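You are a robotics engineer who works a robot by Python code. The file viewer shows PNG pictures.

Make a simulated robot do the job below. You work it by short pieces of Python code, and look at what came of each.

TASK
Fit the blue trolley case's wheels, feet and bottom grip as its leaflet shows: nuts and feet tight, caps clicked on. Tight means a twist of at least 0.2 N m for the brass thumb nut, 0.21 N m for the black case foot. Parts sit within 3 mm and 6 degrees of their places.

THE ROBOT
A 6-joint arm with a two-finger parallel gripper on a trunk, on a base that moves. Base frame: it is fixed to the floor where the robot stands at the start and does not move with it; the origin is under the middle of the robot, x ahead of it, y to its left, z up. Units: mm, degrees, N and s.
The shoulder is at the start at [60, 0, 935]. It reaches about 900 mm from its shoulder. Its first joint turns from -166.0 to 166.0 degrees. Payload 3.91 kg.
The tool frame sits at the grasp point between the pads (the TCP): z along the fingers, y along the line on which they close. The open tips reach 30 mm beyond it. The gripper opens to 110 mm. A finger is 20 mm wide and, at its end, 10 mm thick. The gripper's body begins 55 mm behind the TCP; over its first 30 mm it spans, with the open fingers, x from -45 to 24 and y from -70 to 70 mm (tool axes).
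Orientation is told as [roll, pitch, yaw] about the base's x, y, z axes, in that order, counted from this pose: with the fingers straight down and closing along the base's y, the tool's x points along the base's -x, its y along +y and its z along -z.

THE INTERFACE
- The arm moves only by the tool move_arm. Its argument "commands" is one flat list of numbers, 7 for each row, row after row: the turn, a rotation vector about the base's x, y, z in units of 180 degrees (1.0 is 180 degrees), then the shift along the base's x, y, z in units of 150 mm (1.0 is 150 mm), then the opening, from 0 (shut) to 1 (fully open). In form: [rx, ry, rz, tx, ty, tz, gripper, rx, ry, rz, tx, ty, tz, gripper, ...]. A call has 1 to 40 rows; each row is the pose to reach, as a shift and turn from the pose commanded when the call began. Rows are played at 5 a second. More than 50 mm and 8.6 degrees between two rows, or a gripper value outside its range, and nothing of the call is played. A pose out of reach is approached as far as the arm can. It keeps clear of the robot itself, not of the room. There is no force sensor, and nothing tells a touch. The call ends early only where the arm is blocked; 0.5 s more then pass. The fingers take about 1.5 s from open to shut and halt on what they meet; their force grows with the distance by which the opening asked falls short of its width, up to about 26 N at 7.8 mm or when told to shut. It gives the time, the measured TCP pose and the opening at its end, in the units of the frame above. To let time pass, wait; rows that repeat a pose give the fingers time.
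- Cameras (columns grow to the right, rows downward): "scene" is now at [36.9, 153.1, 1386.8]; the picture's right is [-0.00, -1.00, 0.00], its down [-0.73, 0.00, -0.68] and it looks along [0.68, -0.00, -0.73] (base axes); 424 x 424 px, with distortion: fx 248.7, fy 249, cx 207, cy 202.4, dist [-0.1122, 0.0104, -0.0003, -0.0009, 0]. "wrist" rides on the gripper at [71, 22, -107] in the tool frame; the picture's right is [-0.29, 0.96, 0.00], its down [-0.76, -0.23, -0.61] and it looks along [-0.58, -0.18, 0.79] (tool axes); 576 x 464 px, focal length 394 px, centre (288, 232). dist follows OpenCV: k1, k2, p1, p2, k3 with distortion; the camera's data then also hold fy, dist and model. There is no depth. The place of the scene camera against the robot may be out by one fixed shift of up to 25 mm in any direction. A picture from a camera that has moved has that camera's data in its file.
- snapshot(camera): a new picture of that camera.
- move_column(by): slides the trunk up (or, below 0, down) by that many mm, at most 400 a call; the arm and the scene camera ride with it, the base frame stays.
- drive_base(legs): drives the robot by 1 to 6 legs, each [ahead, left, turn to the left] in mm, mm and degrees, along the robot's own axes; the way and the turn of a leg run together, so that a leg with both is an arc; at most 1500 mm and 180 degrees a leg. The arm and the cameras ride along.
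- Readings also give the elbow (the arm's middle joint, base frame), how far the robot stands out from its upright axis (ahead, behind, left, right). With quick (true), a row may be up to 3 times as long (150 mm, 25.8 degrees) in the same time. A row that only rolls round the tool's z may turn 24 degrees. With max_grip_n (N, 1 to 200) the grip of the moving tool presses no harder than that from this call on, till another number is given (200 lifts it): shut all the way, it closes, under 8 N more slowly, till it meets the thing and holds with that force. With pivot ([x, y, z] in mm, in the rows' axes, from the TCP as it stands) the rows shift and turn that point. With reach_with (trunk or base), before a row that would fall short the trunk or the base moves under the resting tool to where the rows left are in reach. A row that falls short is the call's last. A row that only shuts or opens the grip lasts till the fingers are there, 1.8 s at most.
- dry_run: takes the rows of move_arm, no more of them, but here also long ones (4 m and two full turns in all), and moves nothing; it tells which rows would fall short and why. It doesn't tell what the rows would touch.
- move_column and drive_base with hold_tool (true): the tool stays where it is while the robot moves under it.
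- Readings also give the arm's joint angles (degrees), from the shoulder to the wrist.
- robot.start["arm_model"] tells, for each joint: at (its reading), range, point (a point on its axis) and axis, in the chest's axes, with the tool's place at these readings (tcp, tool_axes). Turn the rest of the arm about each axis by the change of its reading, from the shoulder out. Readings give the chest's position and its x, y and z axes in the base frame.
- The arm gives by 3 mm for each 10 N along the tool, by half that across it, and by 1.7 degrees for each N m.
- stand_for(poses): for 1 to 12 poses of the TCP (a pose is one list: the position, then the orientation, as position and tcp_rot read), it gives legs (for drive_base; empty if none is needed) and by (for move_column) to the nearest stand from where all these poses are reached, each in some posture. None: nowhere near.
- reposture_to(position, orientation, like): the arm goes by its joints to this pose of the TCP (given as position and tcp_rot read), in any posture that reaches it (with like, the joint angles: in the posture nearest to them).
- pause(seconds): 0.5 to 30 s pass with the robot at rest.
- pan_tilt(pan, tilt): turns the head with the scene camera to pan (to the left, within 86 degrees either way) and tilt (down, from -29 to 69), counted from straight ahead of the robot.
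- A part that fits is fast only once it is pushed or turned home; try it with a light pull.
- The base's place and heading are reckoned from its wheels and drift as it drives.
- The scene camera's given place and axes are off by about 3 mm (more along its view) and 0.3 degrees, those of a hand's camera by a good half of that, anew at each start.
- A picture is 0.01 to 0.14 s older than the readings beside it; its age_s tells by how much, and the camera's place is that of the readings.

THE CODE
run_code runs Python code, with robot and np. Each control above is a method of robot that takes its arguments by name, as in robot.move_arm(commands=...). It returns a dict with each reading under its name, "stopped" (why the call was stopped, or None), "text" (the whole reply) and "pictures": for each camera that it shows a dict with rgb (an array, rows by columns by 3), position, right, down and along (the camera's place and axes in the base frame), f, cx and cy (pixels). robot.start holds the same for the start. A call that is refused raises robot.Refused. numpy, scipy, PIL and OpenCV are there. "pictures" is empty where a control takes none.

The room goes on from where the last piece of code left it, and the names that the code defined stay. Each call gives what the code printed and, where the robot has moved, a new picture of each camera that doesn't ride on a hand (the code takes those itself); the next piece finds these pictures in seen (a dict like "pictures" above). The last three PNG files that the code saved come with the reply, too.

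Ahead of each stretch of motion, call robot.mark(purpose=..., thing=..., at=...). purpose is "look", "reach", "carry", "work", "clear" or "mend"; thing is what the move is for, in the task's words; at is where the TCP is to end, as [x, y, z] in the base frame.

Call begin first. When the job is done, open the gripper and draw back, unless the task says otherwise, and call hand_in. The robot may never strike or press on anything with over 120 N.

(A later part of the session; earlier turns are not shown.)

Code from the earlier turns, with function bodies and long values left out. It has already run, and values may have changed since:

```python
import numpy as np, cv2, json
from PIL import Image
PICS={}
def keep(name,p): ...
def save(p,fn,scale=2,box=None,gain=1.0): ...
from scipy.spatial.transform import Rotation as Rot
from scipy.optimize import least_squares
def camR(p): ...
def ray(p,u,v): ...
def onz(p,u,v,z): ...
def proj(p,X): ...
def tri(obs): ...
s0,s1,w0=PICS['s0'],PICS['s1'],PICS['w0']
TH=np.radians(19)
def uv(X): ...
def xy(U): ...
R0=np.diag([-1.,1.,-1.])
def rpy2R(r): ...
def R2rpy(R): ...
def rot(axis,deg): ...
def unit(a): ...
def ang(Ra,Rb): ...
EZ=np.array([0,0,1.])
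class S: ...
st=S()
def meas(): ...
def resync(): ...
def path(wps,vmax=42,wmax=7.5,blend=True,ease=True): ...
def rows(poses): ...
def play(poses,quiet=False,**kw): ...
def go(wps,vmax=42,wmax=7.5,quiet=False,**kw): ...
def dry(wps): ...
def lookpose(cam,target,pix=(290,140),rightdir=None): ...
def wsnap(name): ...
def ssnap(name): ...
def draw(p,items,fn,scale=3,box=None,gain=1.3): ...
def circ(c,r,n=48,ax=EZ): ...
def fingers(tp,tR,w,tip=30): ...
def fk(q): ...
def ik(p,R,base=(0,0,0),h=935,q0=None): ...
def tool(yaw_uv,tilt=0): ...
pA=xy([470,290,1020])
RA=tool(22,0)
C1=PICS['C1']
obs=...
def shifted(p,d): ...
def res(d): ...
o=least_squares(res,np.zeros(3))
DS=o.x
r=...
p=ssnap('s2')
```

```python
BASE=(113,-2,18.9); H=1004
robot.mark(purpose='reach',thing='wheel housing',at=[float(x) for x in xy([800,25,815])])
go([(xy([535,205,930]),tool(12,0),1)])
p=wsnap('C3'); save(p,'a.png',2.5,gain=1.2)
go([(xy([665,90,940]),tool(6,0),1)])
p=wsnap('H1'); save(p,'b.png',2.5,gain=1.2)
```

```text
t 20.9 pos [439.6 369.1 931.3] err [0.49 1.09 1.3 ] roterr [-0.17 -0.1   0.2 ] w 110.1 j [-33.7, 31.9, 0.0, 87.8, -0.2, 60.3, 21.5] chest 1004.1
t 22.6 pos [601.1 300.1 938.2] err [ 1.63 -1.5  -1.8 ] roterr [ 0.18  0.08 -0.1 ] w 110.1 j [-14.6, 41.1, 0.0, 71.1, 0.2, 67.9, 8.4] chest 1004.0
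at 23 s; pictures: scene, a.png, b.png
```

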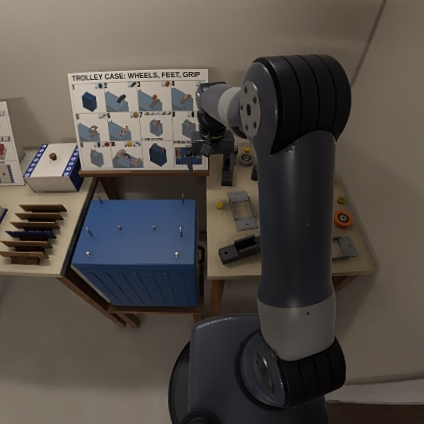

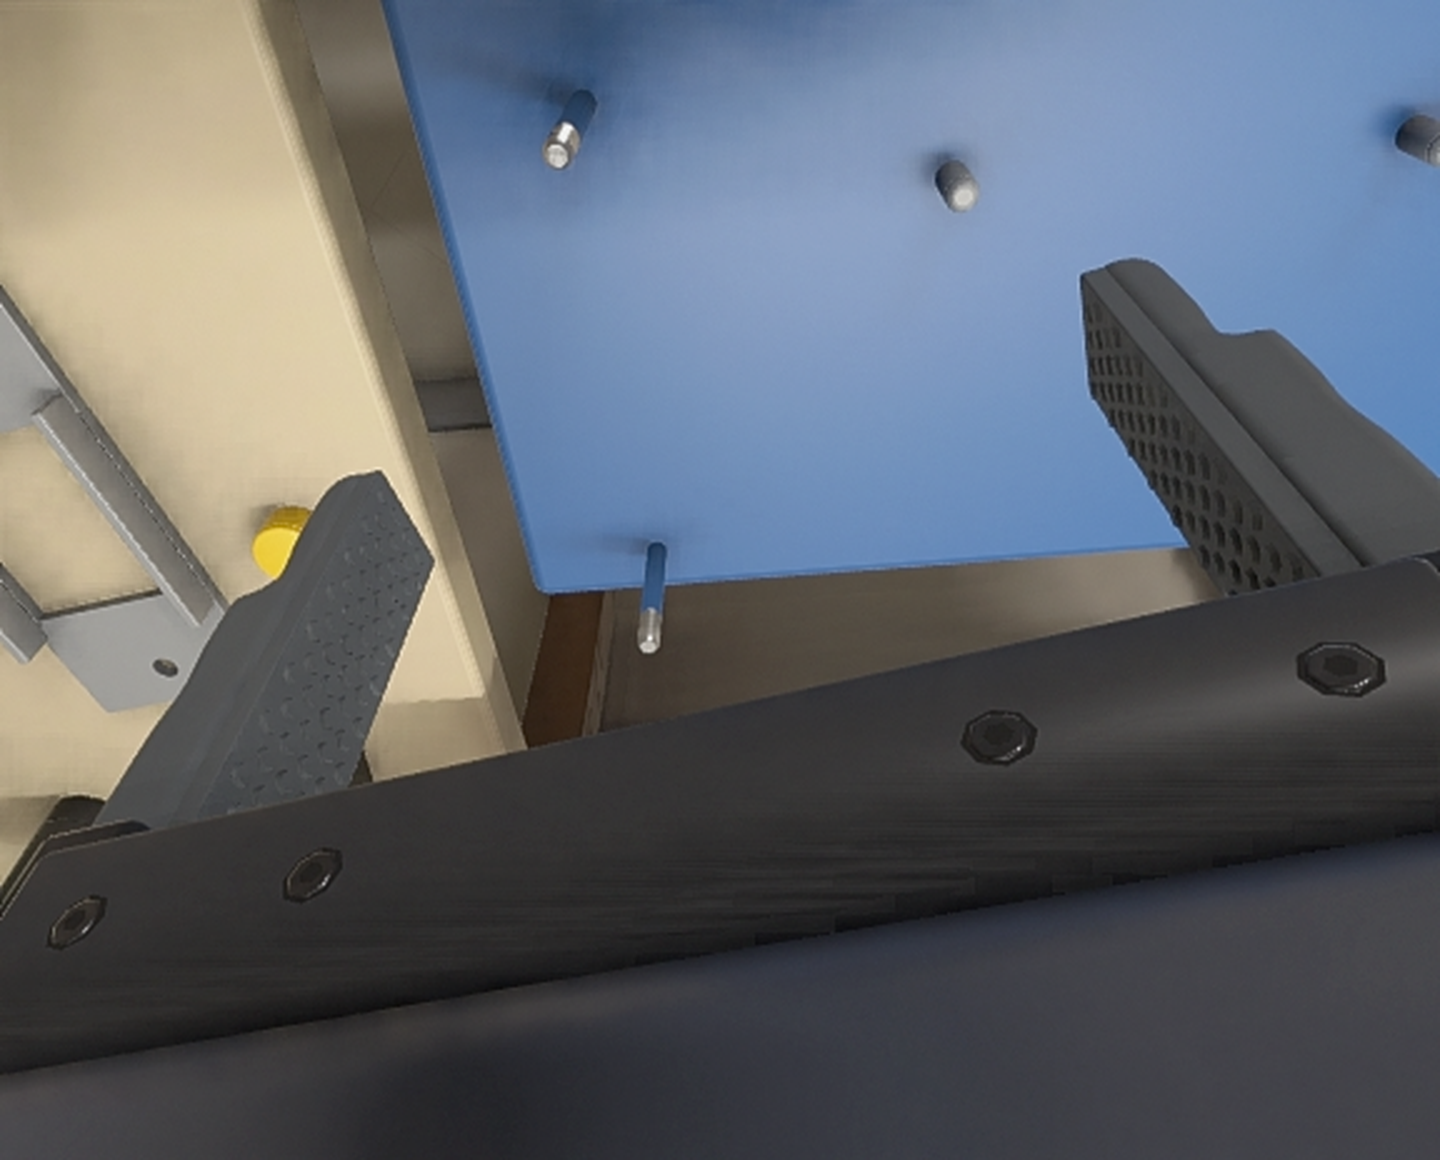

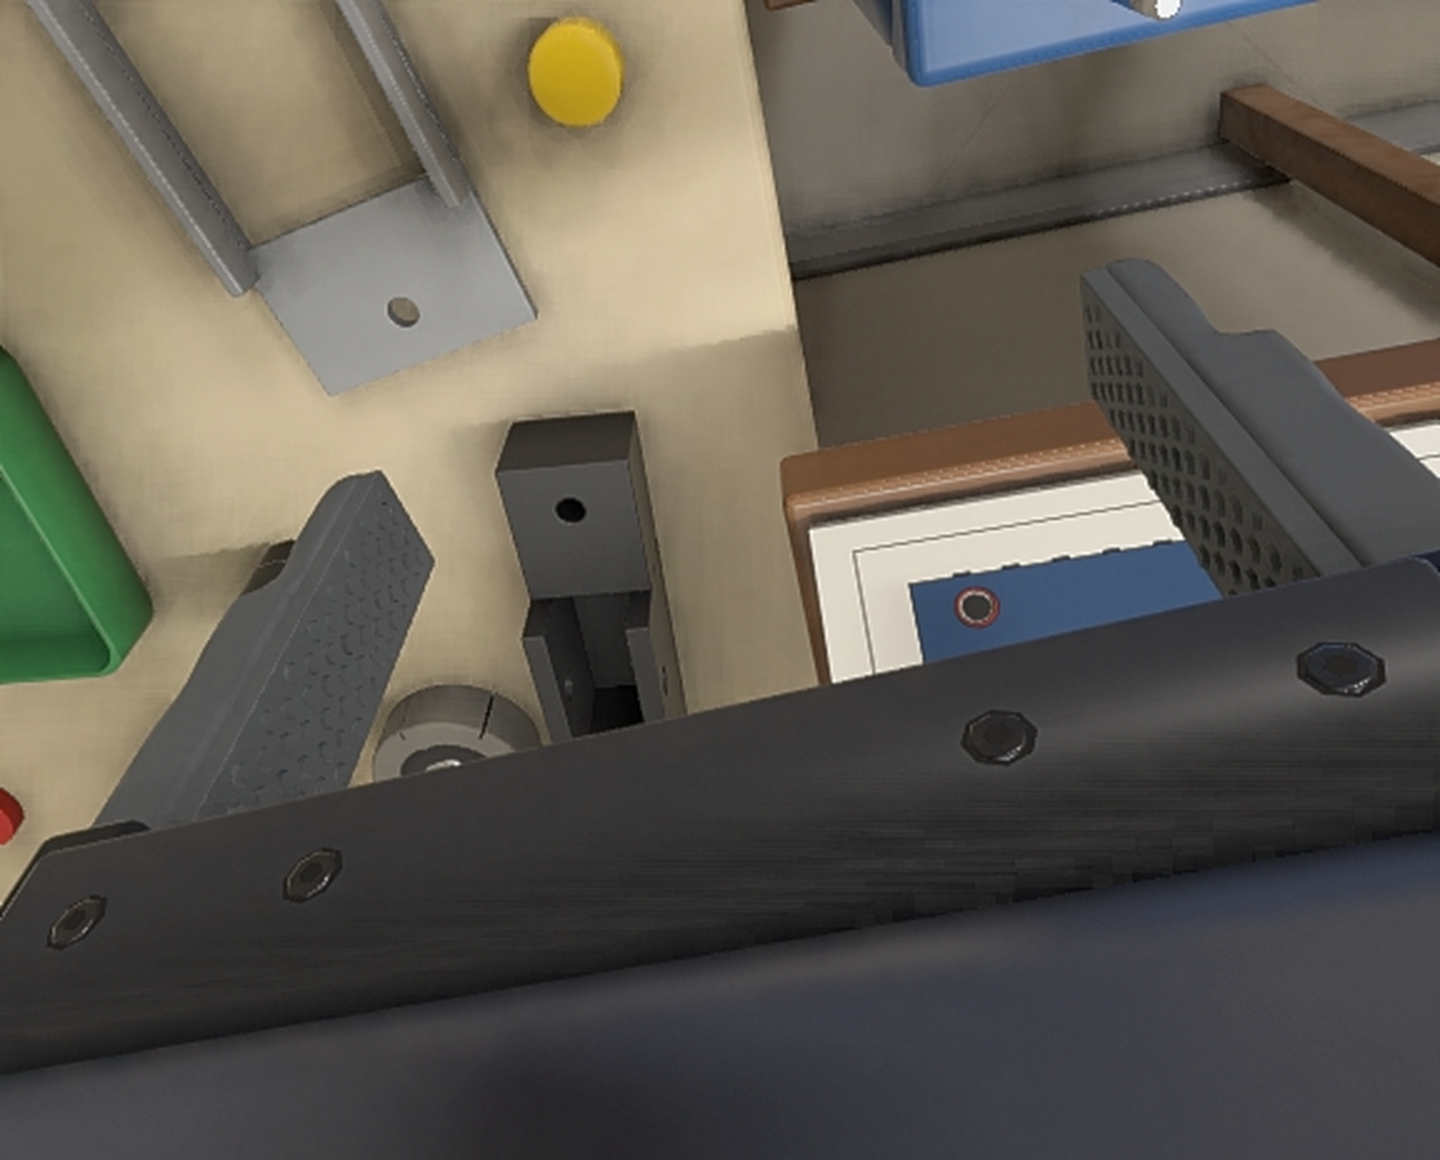

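```python
def montage(crops,fn,half=16,scale=12,cols=4,gain=1.2,items=None):
    tiles=[]
    for c in crops:
        name,u,v=c[:3]; p=PICS[name]
        x0=int(round(u))-half; y0=int(round(v))-half
        im=cv2.copyMakeBorder(p['rgb'],200,200,200,200,cv2.BORDER_CONSTANT)[y0+200:y0+200+2*half,x0+200:x0+200+2*half]
        im=(255*(im/255.)**(1/gain)).astype(np.uint8)
        im=cv2.resize(im,None,fx=scale,fy=scale,interpolation=cv2.INTER_CUBIC)
        its=(c[3] if len(c)>3 else items) or []
        for X,col in its:
            q=(proj(cal(p),X)-[x0,y0])*scale-0.5
            if not np.all(np.abs(q)<2e4): continue
            if len(q)==1: cv2.drawMarker(im,tuple(np.round(q[0]).astype(int)),col,cv2.MARKER_CROSS,9,1)
            else: cv2.polylines(im,[np.round(q*16).astype(np.int32)],False,col,1,cv2.LINE_AA,4)
        cv2.putText(im,f'{name} {x0},{y0}',(3,14),cv2.FONT_HERSHEY_SIMPLEX,0.5,(255,0,255),1,cv2.LINE_AA)
        im[-1]=255; im[:,-1]=255
        tiles.append(im)
    while len(tiles)%cols: tiles.append(np.zeros_like(tiles[0]))
    Image.fromarray(np.vstack([np.hstack(tiles[i:i+cols]) for i in range(0,len(tiles),cols)])).save(fn)
    global MONT; MONT=dict(crops=crops,half=half,scale=scale,cols=cols)
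def mpx(x,y,M=None):
    M=M or MONT; T=2*M['half']*M['scale']; i=int(y//T)*M['cols']+int(x//T); c=M['crops'][i]
    return c[0],int(round(c[1]))-M['half']+(x%T)/M['scale'],int(round(c[2]))-M['half']+(y%T)/M['scale']
def cal(p): return p
k=2.5
montage([('C3',568/k,130/k),('C3',652/k,625/k),('C3',655/k,560/k),('C3',957/k,187/k),
 ('C2',350/k,250/k),('C2',622/k,322/k),('C2',923/k,344/k),('C2',1230/k,82/k),
 ('C2',368/k,20/k),('H1',1155/k,15/k),('C2',1080/k,598/k),('C3',1420/k,140/k)],'a.png',half=20,scale=10)
C2,C3,H1=PICS['C2'],PICS['C3'],PICS['H1']
for nm,o in {'hBh':[(C2,106/k,713/k),(H1,570/k,510/k)],'hB_tr':[(C2,58/k,684/k),(H1,497/k,470/k)],'hB_tl':[(C2,145/k,695/k),(H1,628/k,460/k)],'hB_br':[(C2,88/k,644/k),(H1,512/k,422/k)],'hB_bl':[(C2,173/k,652/k),(H1,635/k,411/k)],
 'plA_h':[(C2,15/k,574/k),(C3,165/k,667/k),(H1,403/k,311/k)],'plA_c':[(C2,108/k,596/k),(H1,537/k,317/k)],'plA_c2':[(C3,108/k,712/k),(H1,331/k,395/k)],'yel':[(C2,132/k,499/k),(H1,575/k,76/k)],
 'sR2t':[(C2,329/k,274/k),(C3,557/k,157/k)],'sR1t':[(C3,648/k,646/k),(H1,1166/k,5/k)],'gR':[(C2,621/k,332/k),(C3,963/k,197/k)]}.items():
    X,e=tri(o); print(nm,uv(X),e)
s2=PICS['s2']
print('leaflet BR',[uv(x) for x in [tri([(H1,810/k,522/k),(shifted(s1,DS),777/3,617/3),(shifted(s0,DS),449/3,513/3)])[0]]])
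print('ledge',[uv(x) for x in [tri([(H1,786/k,498/k),(shifted(s1,DS),778/3,625/3),(shifted(s0,DS),455/3,517/3)])[0]]])
print('TR',uv(tri([(shifted(s2,DS),624/3,207/3),(shifted(s1,DS),806/3,330/3),(shifted(s0,DS),381/3,214/3)])[0]))
```

```text
hBh [738.03  31.85 805.01] [1.0, 1.0]
hB_tr [721.69  15.31 804.45] [0.82, 0.82]
hB_tl [725.24  52.3  804.65] [1.05, 1.05]
hB_br [720.43  15.74 778.68] [0.76, 0.76]
hB_bl [724.85  52.37 776.07] [1.16, 1.16]
plA_h [680.56  -2.96 780.22] [1.08, 0.41, 1.08]
plA_c [690.14  33.18 778.77] [0.64, 0.64]
plA_c2 [701.15 -33.15 780.3 ] [0.58, 0.58]
yel [632.12  61.72 784.73] [0.55, 0.55]
sR2t [509.8  175.08 835.52] [0.7, 0.7]
sR1t [632.74 178.48 840.97] [0.47, 0.47]
gR [532.35 260.25 807.89] [0.59, 0.59]
leaflet BR [array([713.49,  99.72, 867.68])]
ledge [array([711.67,  95.73, 860.04])]
TR [ 873.72   99.88 1121.14]
at 23 s; pictures: a.png
```

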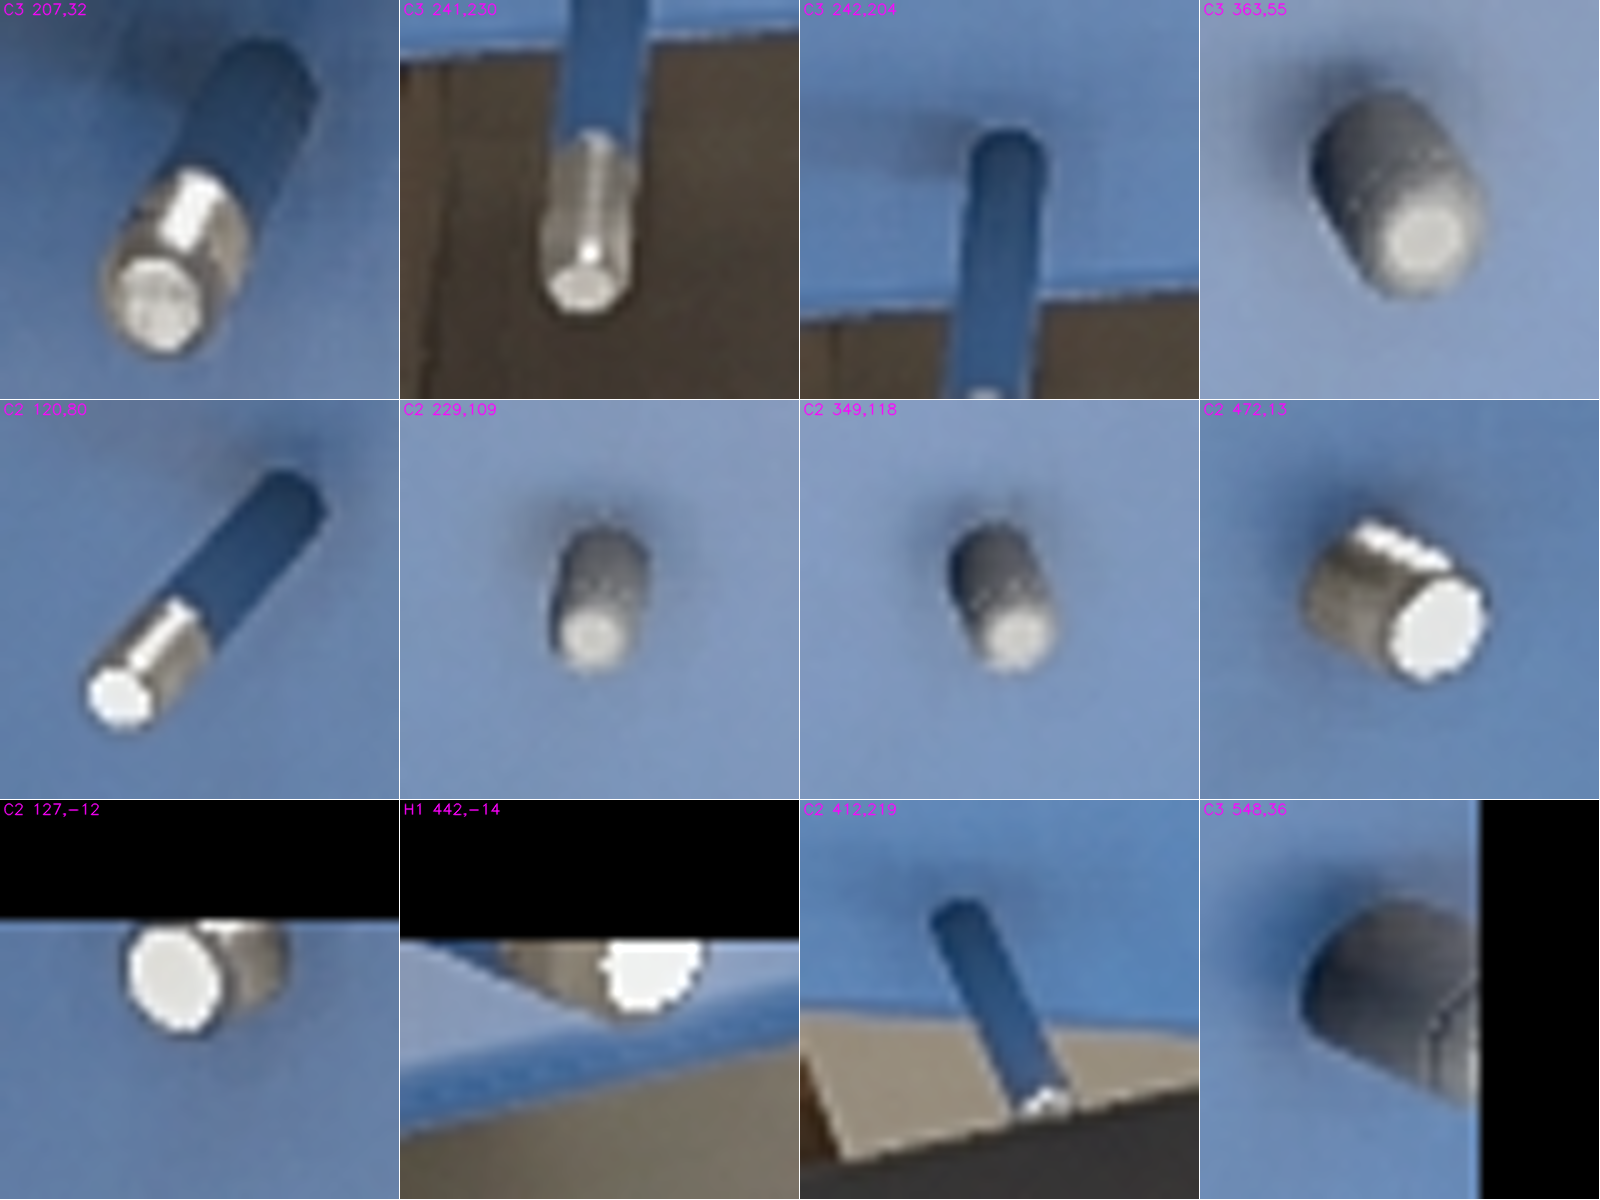

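```python
montage([('H1',1081/k,275/k),('H1',1088/k,398/k),('H1',380/k,471/k),('H1',435/k,560/k),
 ('C3',1081/k,275/k),('C3',1088/k,398/k),('C3',380/k,471/k),('C3',435/k,560/k)],'a.png',half=12,scale=16)
# mean reported camera pose in the read tool frame
ps=[PICS[n] for n in ['L1','L2','L3','C1','C2','C3','H1']]
cp=np.array([p['tR'].T@(p['position']-p['tp']) for p in ps]); print(cp.mean(0),cp.std(0))
cr=Rot.from_matrix([p['tR'].T@camR(p) for p in ps]); NOM_R=cr.mean().as_matrix(); print(np.round(NOM_R,4).tolist(),np.degrees((cr*cr.mean().inv()).as_rotvec()).std(0))
NOM_p=np.array([71,22,-107.])
tc=dict(position=NOM_p,right=NOM_R[:,0],down=NOM_R[:,1],along=NOM_R[:,2],f=394.5,cx=288,cy=232)
for a,b in [(1425,560),(45,850),(700,712)]: print(onz(tc,a/k,b/k,-55))
for p in ps: print(p['position']-(p['cp']+p['cR']@NOM_p),p['tp']-p['cp'])
```

```text
[  71.55   22.67 -106.61] [0.49 1.06 0.46]
[[-0.2897, -0.7605, -0.5812], [0.9571, -0.2298, -0.1764], [0.0006, -0.6074, 0.7944]] [0.08 0.08 0.05]
[ 21.21  55.01 -55.  ]
[ 22.03 -52.09 -55.  ]
[ 21.63   5.48 -55.  ]
[-2.62 -2.69 -3.37] [-1.97 -3.03 -3.08]
[-0.74 -0.29 -2.75] [ 0.67 -1.75 -1.6 ]
[-0.8  -0.51 -2.21] [-0.37 -1.5  -1.27]
[-2.46 -1.44 -1.2 ] [-1.18 -0.42 -1.4 ]
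[-0.69 -1.03 -1.01] [0. 0. 0.]
[0.98 0.3  0.7 ] [0.49 1.09 1.3 ]
[ 0.98  0.07 -2.2 ] [ 1.63 -1.5  -1.8 ]
at 23 s; pictures: a.png
```

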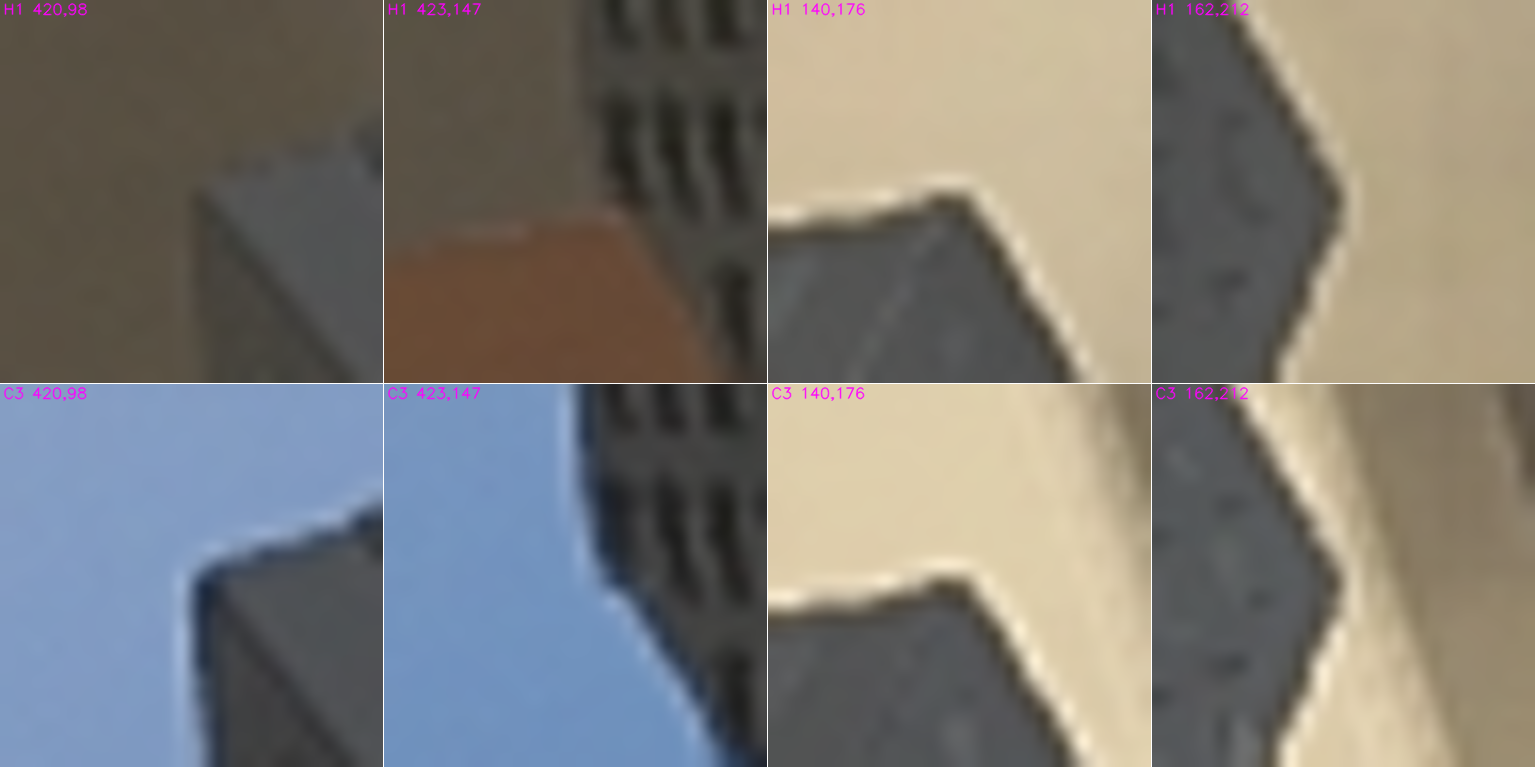

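```python
from scipy.sparse import lil_matrix
NOM_R=Rot.from_matrix(NOM_R).as_matrix()
HE=S(); HE.p=NOM_p.copy(); HE.R=NOM_R.copy()
OBS={}; PTS={}; POSE={}; CONS=[]
TOBS=[([10,55,30],(432.2,109.6)),([-10,55,30],(436.0,158.5)),([10,-55,30],(152.5,187.9)),([-10,-55,30],(174.1,224.3))]
print(proj(tc,[t[0] for t in TOBS]))
def prior_pose(p):
    R2=camR(p)@NOM_R.T
    R=Rot.from_matrix([p['tR'],R2]).mean().as_matrix()
    return (p['tp']+(p['position']-R@NOM_p))/2,R
def toolpose(p):
    for n,q in PICS.items():
        if q is p and n in POSE: return POSE[n]
    return prior_pose(p)
def mkcam(tp,tR,hp=None,hR=None):
    hp=HE.p if hp is None else hp; hR=HE.R if hR is None else hR
    Rc=tR@hR; return dict(position=tp+tR@hp,right=Rc[:,0],down=Rc[:,1],along=Rc[:,2],f=394.5,cx=288,cy=232)
def cal(p):
    if isinstance(p,str): p=PICS[p]
    if 'dist' in p: return shifted(p,DS)
    c=mkcam(*toolpose(p)); c['rgb']=p['rgb']; return c
def TC(): return mkcam(np.zeros(3),np.eye(3))
def ob(pt,pic,u,v,s=0.35): OBS.setdefault(pt,{})[pic]=(u,v,s)
def BA(verbose=True,only=None):
    pn=[n for n in OBS if len(OBS[n])>=2 or n in PTS]
    cn=sorted({c for n in pn for c in OBS[n]})
    pri=[prior_pose(PICS[c]) for c in cn]; ci={c:i for i,c in enumerate(cn)}
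    X0=np.array([PTS[n] if n in PTS else tri([(cal(c),o[0],o[1]) for c,o in OBS[n].items()])[0] for n in pn])
    I=np.array([(i,ci[c]) for i,n in enumerate(pn) for c in OBS[n]]); U=np.array([OBS[n][c] for n in pn for c in OBS[n]])
    PP=np.array([a for a,b in pri]); PR=np.array([b for a,b in pri]); nc=len(cn)
    TX=np.array([t[0] for t in TOBS],float); TU=np.array([t[1] for t in TOBS])
    def unp(x):
        hp=NOM_p+x[:3]; hR=Rot.from_rotvec(np.radians(x[3:6])).as_matrix()@NOM_R
        c=x[6:6+6*nc].reshape(nc,6); tp=PP+c[:,:3]; tR=Rot.from_rotvec(np.radians(c[:,3:])).as_matrix()@PR
        return hp,hR,c,tp,tR,X0+x[6+6*nc:].reshape(-1,3)
    def f(x,det=False):
        hp,hR,c,tp,tR,X=unp(x)
        t=np.einsum('nji,nj->ni',tR[I[:,1]],X[I[:,0]]-tp[I[:,1]]); q=(t-hp)@hR
        e=np.array([288,232])+394.5*q[:,:2]/q[:,2:]-U[:,:2]
        q=(TX-hp)@hR; et=np.array([288,232])+394.5*q[:,:2]/q[:,2:]-TU
        if det: return e,et
        D=dict(zip(pn,X)); ex=[]
        for g in CONS:
            try: ex+=list(np.atleast_1d(g(D)))
            except KeyError: pass
        return np.r_[(e/U[:,2:]).ravel(),et.ravel()/1.0,x[:3]/1.2,x[3:6]/0.15,(c[:,:3]/0.5).ravel(),(c[:,3:]/0.06).ravel(),ex,x[6+6*nc:]/300]
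    o=least_squares(f,np.zeros(6+6*nc+3*len(pn)),method='trf',loss='soft_l1',f_scale=2.0,max_nfev=30)
    hp,hR,c,tp,tR,X=unp(o.x); HE.p,HE.R=hp,hR
    for i,n in enumerate(cn): POSE[n]=(tp[i],tR[i])
    for n,x in zip(pn,X): PTS[n]=x
    e,et=f(o.x,True); sd=np.sqrt(np.diag(np.linalg.inv(o.jac.T@o.jac)))
    print('HE',o.x[:6],'sd',sd[:6],'rms px',np.sqrt((e**2).mean()).round(2),'tool px',np.abs(et).max().round(2),'pose rms',np.sqrt((c**2).mean(0)))
    for j in np.where(np.abs(e/U[:,2:]).max(1)>2.5)[0]: print('  outlier',pn[I[j,0]],cn[I[j,1]],e[j])
    if verbose:
        for i,n in enumerate(pn):
            if only is None or any(n.startswith(s_) for s_ in only): print(' ',n,uv(X[i]),sd[6+6*nc+3*i:9+6*nc+3*i])
for a in [('sR2t','C3',222.8,62.3),('sR1t','C3',259.3,258.7),('gRt','C3',385.1,78.8),('sR2t','C2',132.1,109.7),('gRt','C2',248.3,132.8),('gLt','C2',370.8,141.8),('fLt','C2',495.8,35.8),('fRt','C2',144.5,5.8),('sR1t','H1',467.2,2.0,0.6),('sR1b','C3',262.8,220.3,.6),('sR2b','C3',233.8,41.0,.6),('sR2b','C2',149.2,90.3,.6),('sL1b','C2',428.1,231.5,.6)]: ob(*a)
cr=[('C2',106/k,713/k),('H1',570/k,510/k),('C2',15/k,574/k),('C3',165/k,667/k),('H1',403/k,311/k),('C2',108/k,596/k),('H1',537/k,317/k),('C3',108/k,712/k),('H1',331/k,395/k),('C2',58/k,684/k),('H1',497/k,470/k),('C2',145/k,695/k),('H1',628/k,460/k),('C2',173/k,652/k),('H1',635/k,411/k),('C2',132/k,497/k)]
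montage(cr,'a.png',half=14,scale=12)
```

```text
[[428.56 105.49]
 [432.91 155.27]
 [148.2  184.2 ]
 [171.27 222.88]]
at 23 s; pictures: a.png
```

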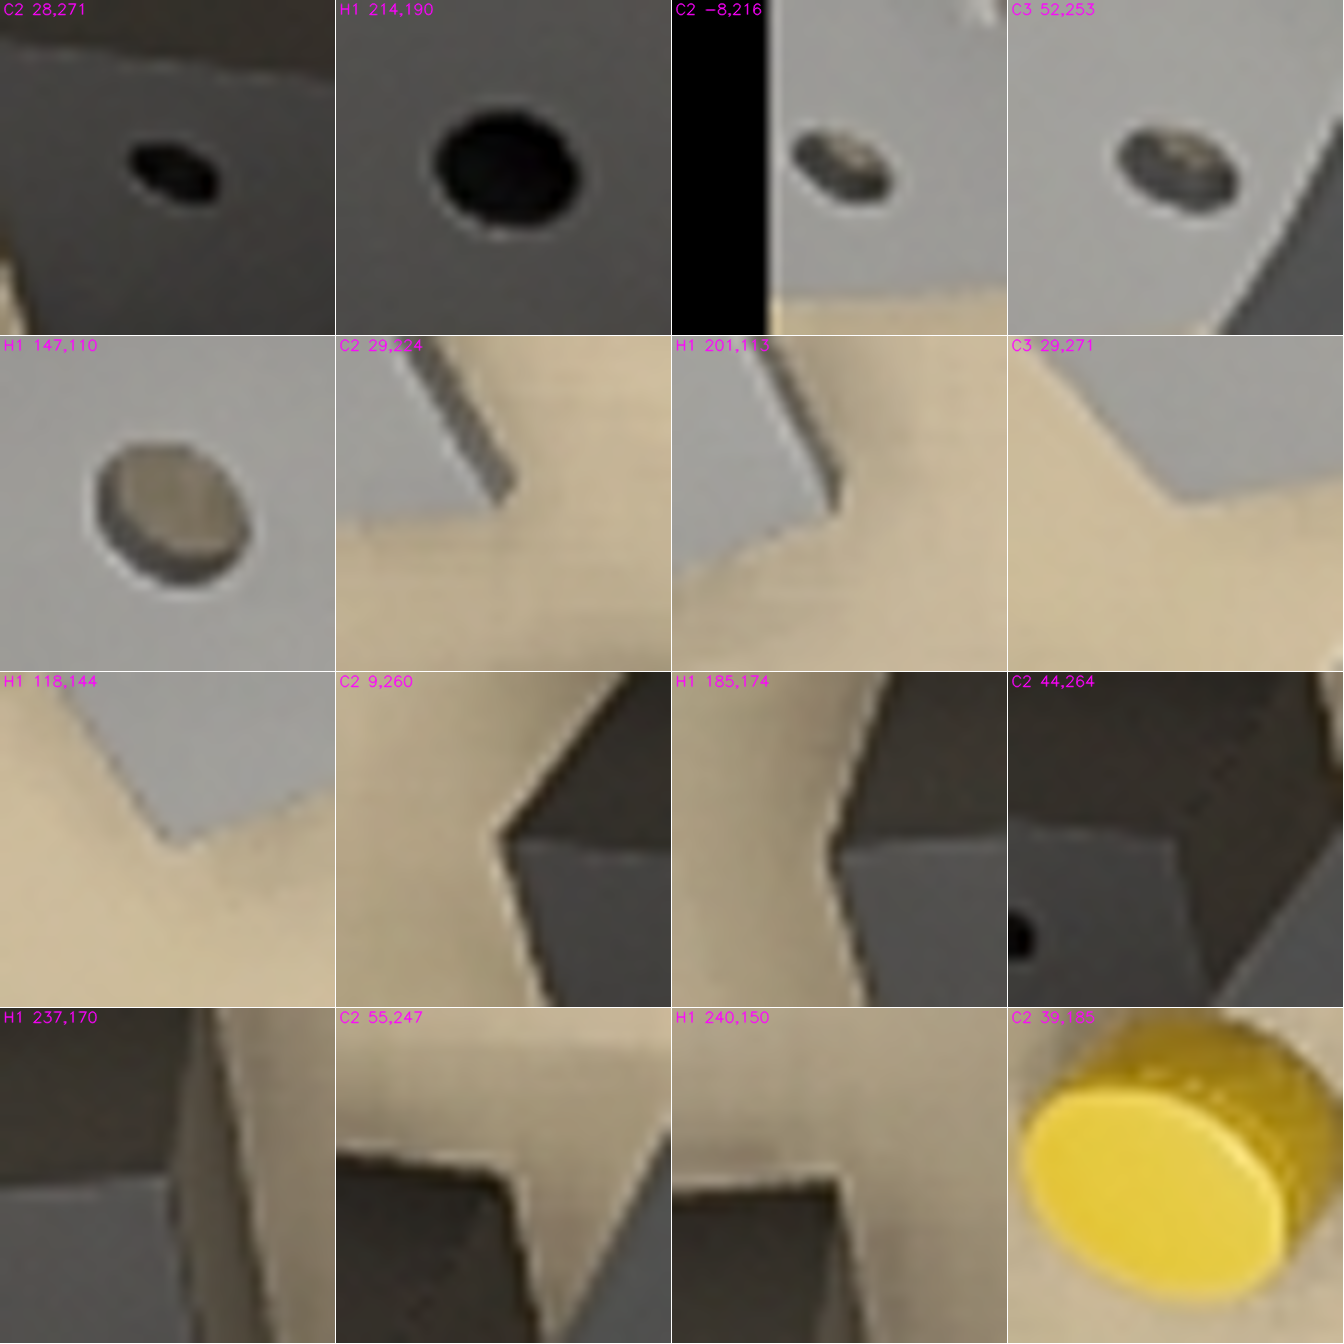

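```python
def obm(pt,x,y,s=0.35):
    n,u,v=mpx(x,y); ob(pt,n,u,v,s)
for a in [('hB_h',174,174),('hB_h',507,168),('plA_h',843,167),('plA_h',1178,170),('plA_h',173,514),('plA_c',498,509),('plA_c',836,515),('plA_c2',1180,504),('plA_c2',174,851),('hB_tr',499,835),('hB_tr',830,849),('hB_tl',1173,842),('hB_tl',166,1175),('hB_bl',510,1178),('hB_bl',838,1179),('yel1',153,1195)]: obm(*a)
ob('yel1','H1',575.5/k,75/k,0.8)
CONS.append(lambda D:(D['sR1t'][2]-D['sR2t'][2])/0.2)
CONS.append(lambda D:[(D['plA_h'][2]-D['plA_c'][2])/0.2,(D['plA_h'][2]-D['plA_c2'][2])/0.2])
BA()
```

```text
HE [ 1.5  -0.93  0.28  0.04  0.02 -0.06] sd [0.44 0.41 0.51 0.12 0.13 0.1 ] rms px 0.09 tool px 1.02 pose rms [0.17 0.11 0.05 0.01 0.   0.01]
  sR2t [507.59 175.42 839.82] [0.49 0.47 1.  ]
  sR1t [632.07 177.29 839.83] [0.66 0.51 0.99]
  gRt [530.55 259.03 810.19] [0.71 0.62 1.71]
  sR2b [507.25 175.73 796.18] [1.04 0.66 3.12]
  hB_h [737.79  30.37 805.25] [1.61 0.68 2.  ]
  plA_h [680.98  -5.01 779.37] [1.16 0.76 1.69]
  plA_c [690.04  31.07 779.35] [1.12 0.66 1.69]
  plA_c2 [701.56 -35.83 779.34] [1.32 0.88 1.7 ]
  hB_tr [721.96  12.72 804.17] [1.58 0.74 2.04]
  hB_tl [724.93  50.39 804.71] [1.39 0.63 1.84]
  hB_bl [724.77  50.67 775.88] [1.36 0.66 1.93]
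at 23 s; pictures: none, as the robot has not moved
```

```python
go([(xy([700,24,925]),tool(-3,0),0.58),(xy([785,26,872]),tool(-4.5,0),0.58)])
p=wsnap('H2'); save(p,'a.png',2.5,gain=1.4)
```

```text
t 24.2 pos [734.1 281.  870. ] err [ 0.33  0.85 -2.  ] roterr [ 0.05  0.22 -0.  ] w 64.0 j [-6.3, 62.4, 0.0, 43.9, 0.3, 73.7, 10.5] chest 1004.6
at 24 s; pictures: scene, a.png
```

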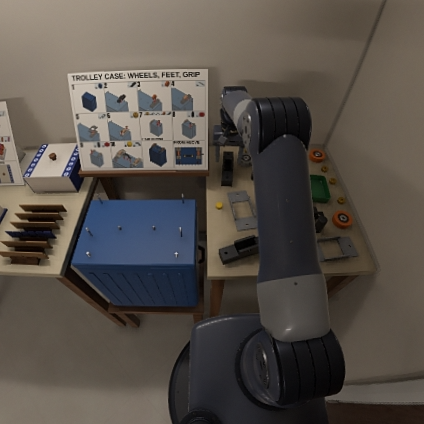

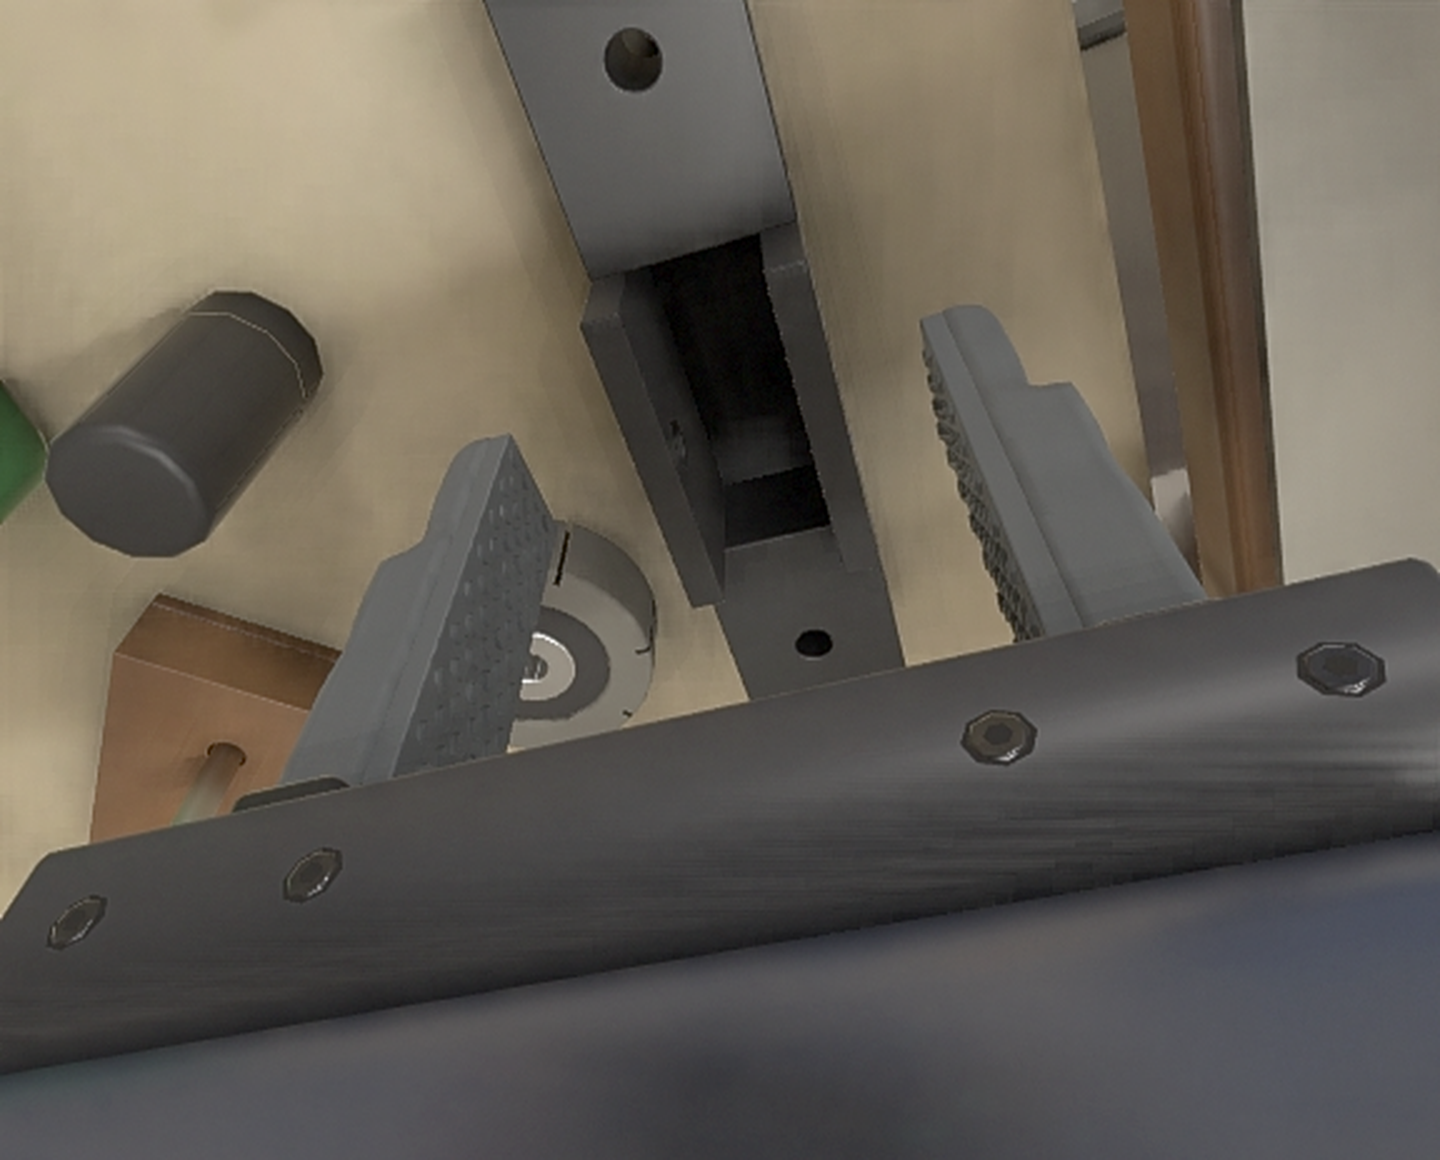

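```python
cr=[('H2',633/k,60/k),('H2',814/k,644/k),('H2',582/k,325/k),('H2',620/k,317/k),('H2',765/k,268/k),('H2',805/k,260/k),('H2',693/k,606/k),('H2',676/k,438/k),
('H2',593/k,278/k),('H2',797/k,222/k),('H2',921/k,320/k),('H2',510/k,435/k),('H1',525/k,640/k),('H1',543/k,637/k),('H1',627/k,631/k),('H1',650/k,628/k),('H1',569/k,688/k),('H1',665/k,682/k),('H1',531/k,600/k),('H1',650/k,591/k)]
montage(cr,'a.png',half=15,scale=10,cols=5,gain=2.0)
```

```text
at 24 s; pictures: a.png
```

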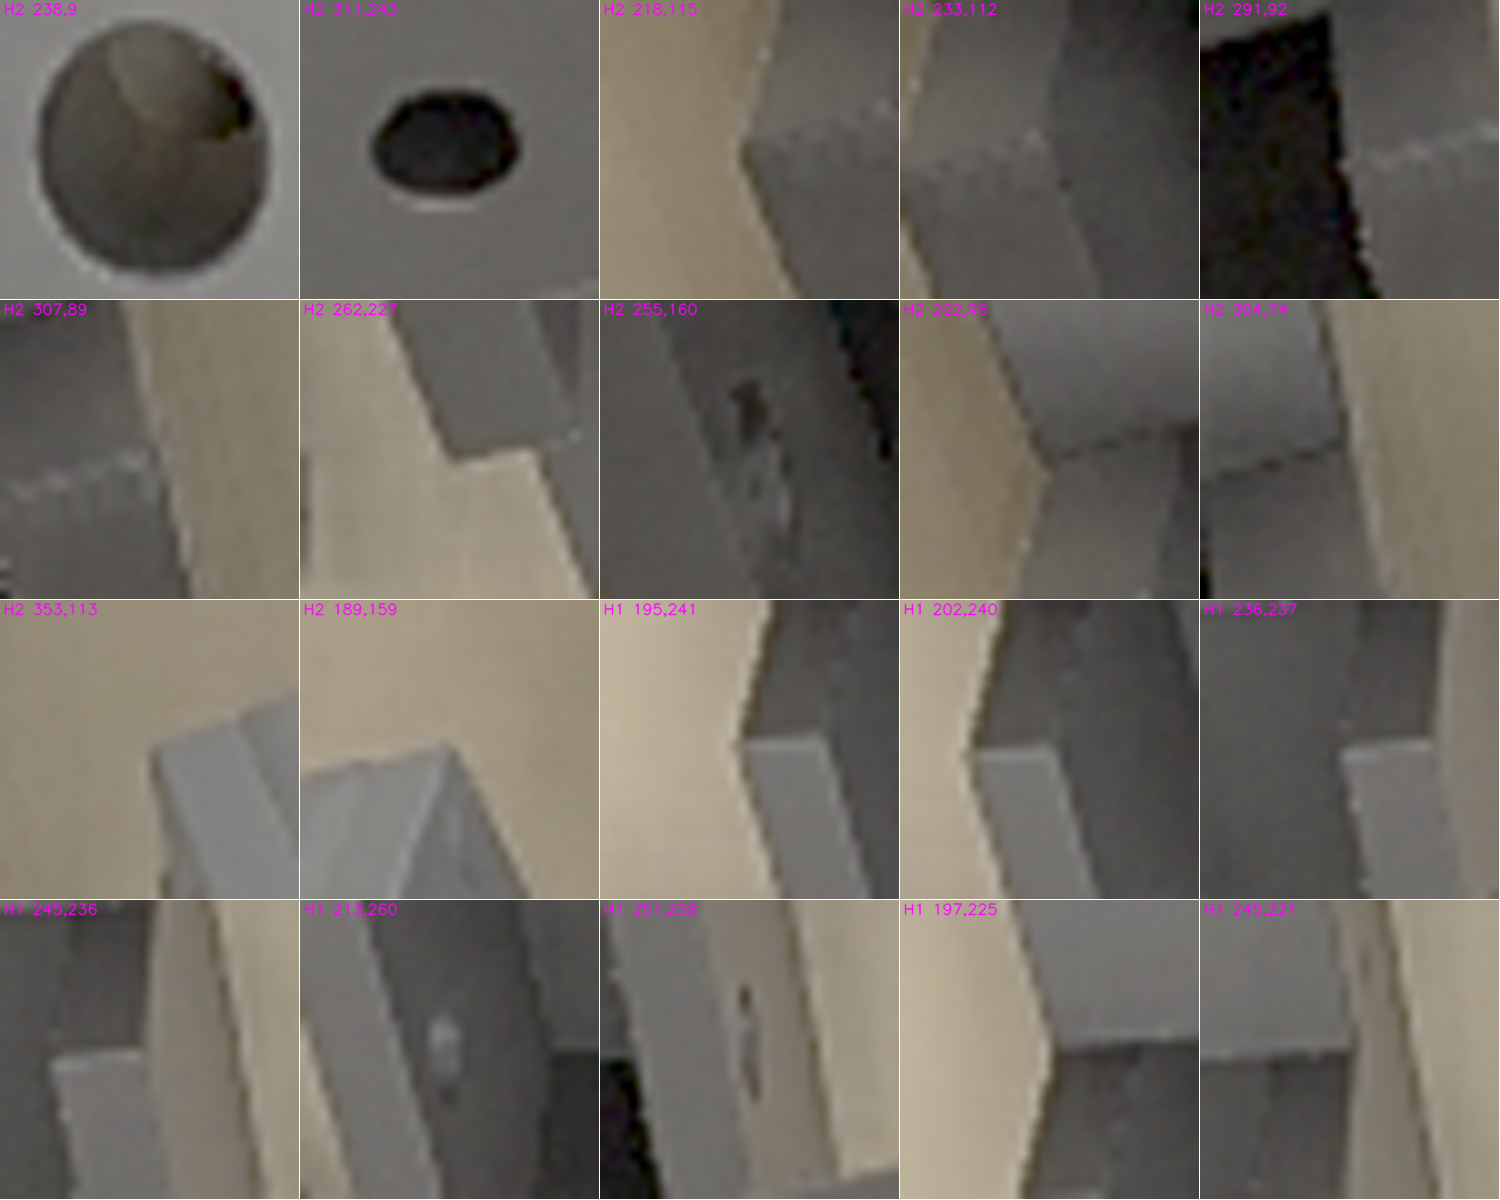

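```python
for a in [('hB_h',153,148),('hB_w1',741,153),('hB_w2',1046,140,.6),('hB_w3',1343,165,.6),('hB_w4',156,452),('hB_s1',1047,464),('hB_s2',1346,442),('hB_w1',738,741),('hB_w2',1053,745),('hB_w3',1341,752),('hB_w4',143,1051),('hB_s1',1052,1046),('hB_s2',1351,1047),('hB_ax',755,455,1.5),('hB_ax',446,1055,1.2)]: obm(*a)
TOBS.append(([10,32,30],mpx(150,750)[1:])); TOBS.append(([10,-32,30],mpx(451,742)[1:]))
far=mpx(447,143)[1:]; wfar=mpx(455,465)[1:]
CONS.append(lambda D:[(D[n][2]-D['hB_h'][2])/0.2 for n in ('hB_s1','hB_s2','hB_tr','hB_tl')]+[(D[n][2]-D['hB_w1'][2])/0.2 for n in ('hB_w2','hB_w3','hB_w4')])
BA()
c=cal('H2'); hf=onz(c,*far,PTS['hB_h'][2]); print('far hole',uv(hf),np.linalg.norm(hf-PTS['hB_h']),'wall far',uv(onz(c,*wfar,PTS['hB_w1'][2])))
d=uv(hf-PTS['hB_h']); print(np.degrees(np.arctan2(d[1],d[0])))
print('hole dia',np.linalg.norm(onz(c,*mpx(36,150)[1:],805)-onz(c,*mpx(271,146)[1:],805)))
```

```text
HE [ 1.45 -0.58  0.49  0.13  0.04  0.03] sd [0.4  0.35 0.47 0.12 0.13 0.09] rms px 0.15 tool px 1.44 pose rms [0.27 0.32 0.02 0.01 0.01 0.01]
  sR2t [507.37 175.23 840.13] [0.46 0.44 0.86]
  sR1t [631.6  176.9  840.14] [0.56 0.44 0.84]
  gRt [530.48 258.64 810.28] [0.69 0.57 1.67]
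  sR2b [507.05 175.47 796.51] [1.03 0.64 3.08]
  hB_h [736.32  30.4  806.33] [0.65 0.46 1.2 ]
  plA_h [679.75  -4.81 780.66] [0.74 0.58 1.27]
  plA_c [688.83  31.09 780.64] [0.72 0.52 1.27]
  plA_c2 [700.19 -35.51 780.63] [0.83 0.65 1.28]
  hB_tr [719.97  13.27 806.3 ] [0.73 0.52 1.21]
  hB_tl [723.3   50.46 806.31] [0.7  0.48 1.21]
  hB_bl [723.39  50.56 777.2 ] [0.94 0.52 1.54]
  hB_w1 [766.47   8.65 823.66] [0.88 0.51 1.32]
  hB_w2 [767.08  15.22 823.64] [0.9  0.5  1.33]
  hB_w3 [769.04  39.49 823.71] [0.87 0.48 1.33]
  hB_w4 [769.73  46.33 823.65] [0.83 0.47 1.32]
  hB_s1 [765.58   9.07 806.32] [0.8  0.5  1.22]
  hB_s2 [768.8   46.12 806.33] [0.76 0.48 1.21]
  hB_ax [795.03  13.51 816.59] [2.76 0.8  3.98]
far hole [860.22  19.45 806.33] 124.38954828914021 wall far [828.08   3.34 823.66]
-5.051765911102874
hole dia 9.186505209396536
at 24 s; pictures: none, as the robot has not moved
```

```python
def grip(g,quiet=False,**kw): return play([(st.p.copy(),st.R,g)],quiet=quiet,**kw)
Rg=tool(-5.05,0)
go([(xy([784.4,26.0,815]),Rg,0.52)],vmax=25)
grip(0)
p=wsnap('H3'); save(p,'a.png',2.5,gain=1.4)
robot.mark(purpose='carry',thing='wheel housing',at=[float(x) for x in xy([556,176,838])])
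go([(xy([778,24,860]),Rg,0,20),(xy([690,22,900]),tool(-3),0)])
p=wsnap('H4'); save(p,'b.png',2.5,gain=1.4)
```

```text
t 25.7 pos [734.8 278.8 814.4] err [ 1.6  -1.16 -0.6 ] roterr [0.05 0.22 0.05] w 57.4 j [-6.2, 66.7, 0.0, 45.5, 0.0, 67.7, 11.0] chest 1004.6
t 26.4 pos [735.2 280.1 813.9] err [ 2.    0.14 -1.1 ] roterr [0.05 0.22 0.05] w 37.8 j [-6.2, 66.9, 0.0, 45.1, 0.0, 68.0, 11.0] chest 1004.6
t 28.1 pos [644.8 245.2 901. ] err [-0.45 -0.24  1.  ] roterr [ 0.03 -0.1  -0.1 ] w 37.8 j [-7.1, 45.4, 0.0, 70.7, -0.1, 63.8, 10.1] chest 1004.5
at 28 s; pictures: scene, a.png, b.png
```

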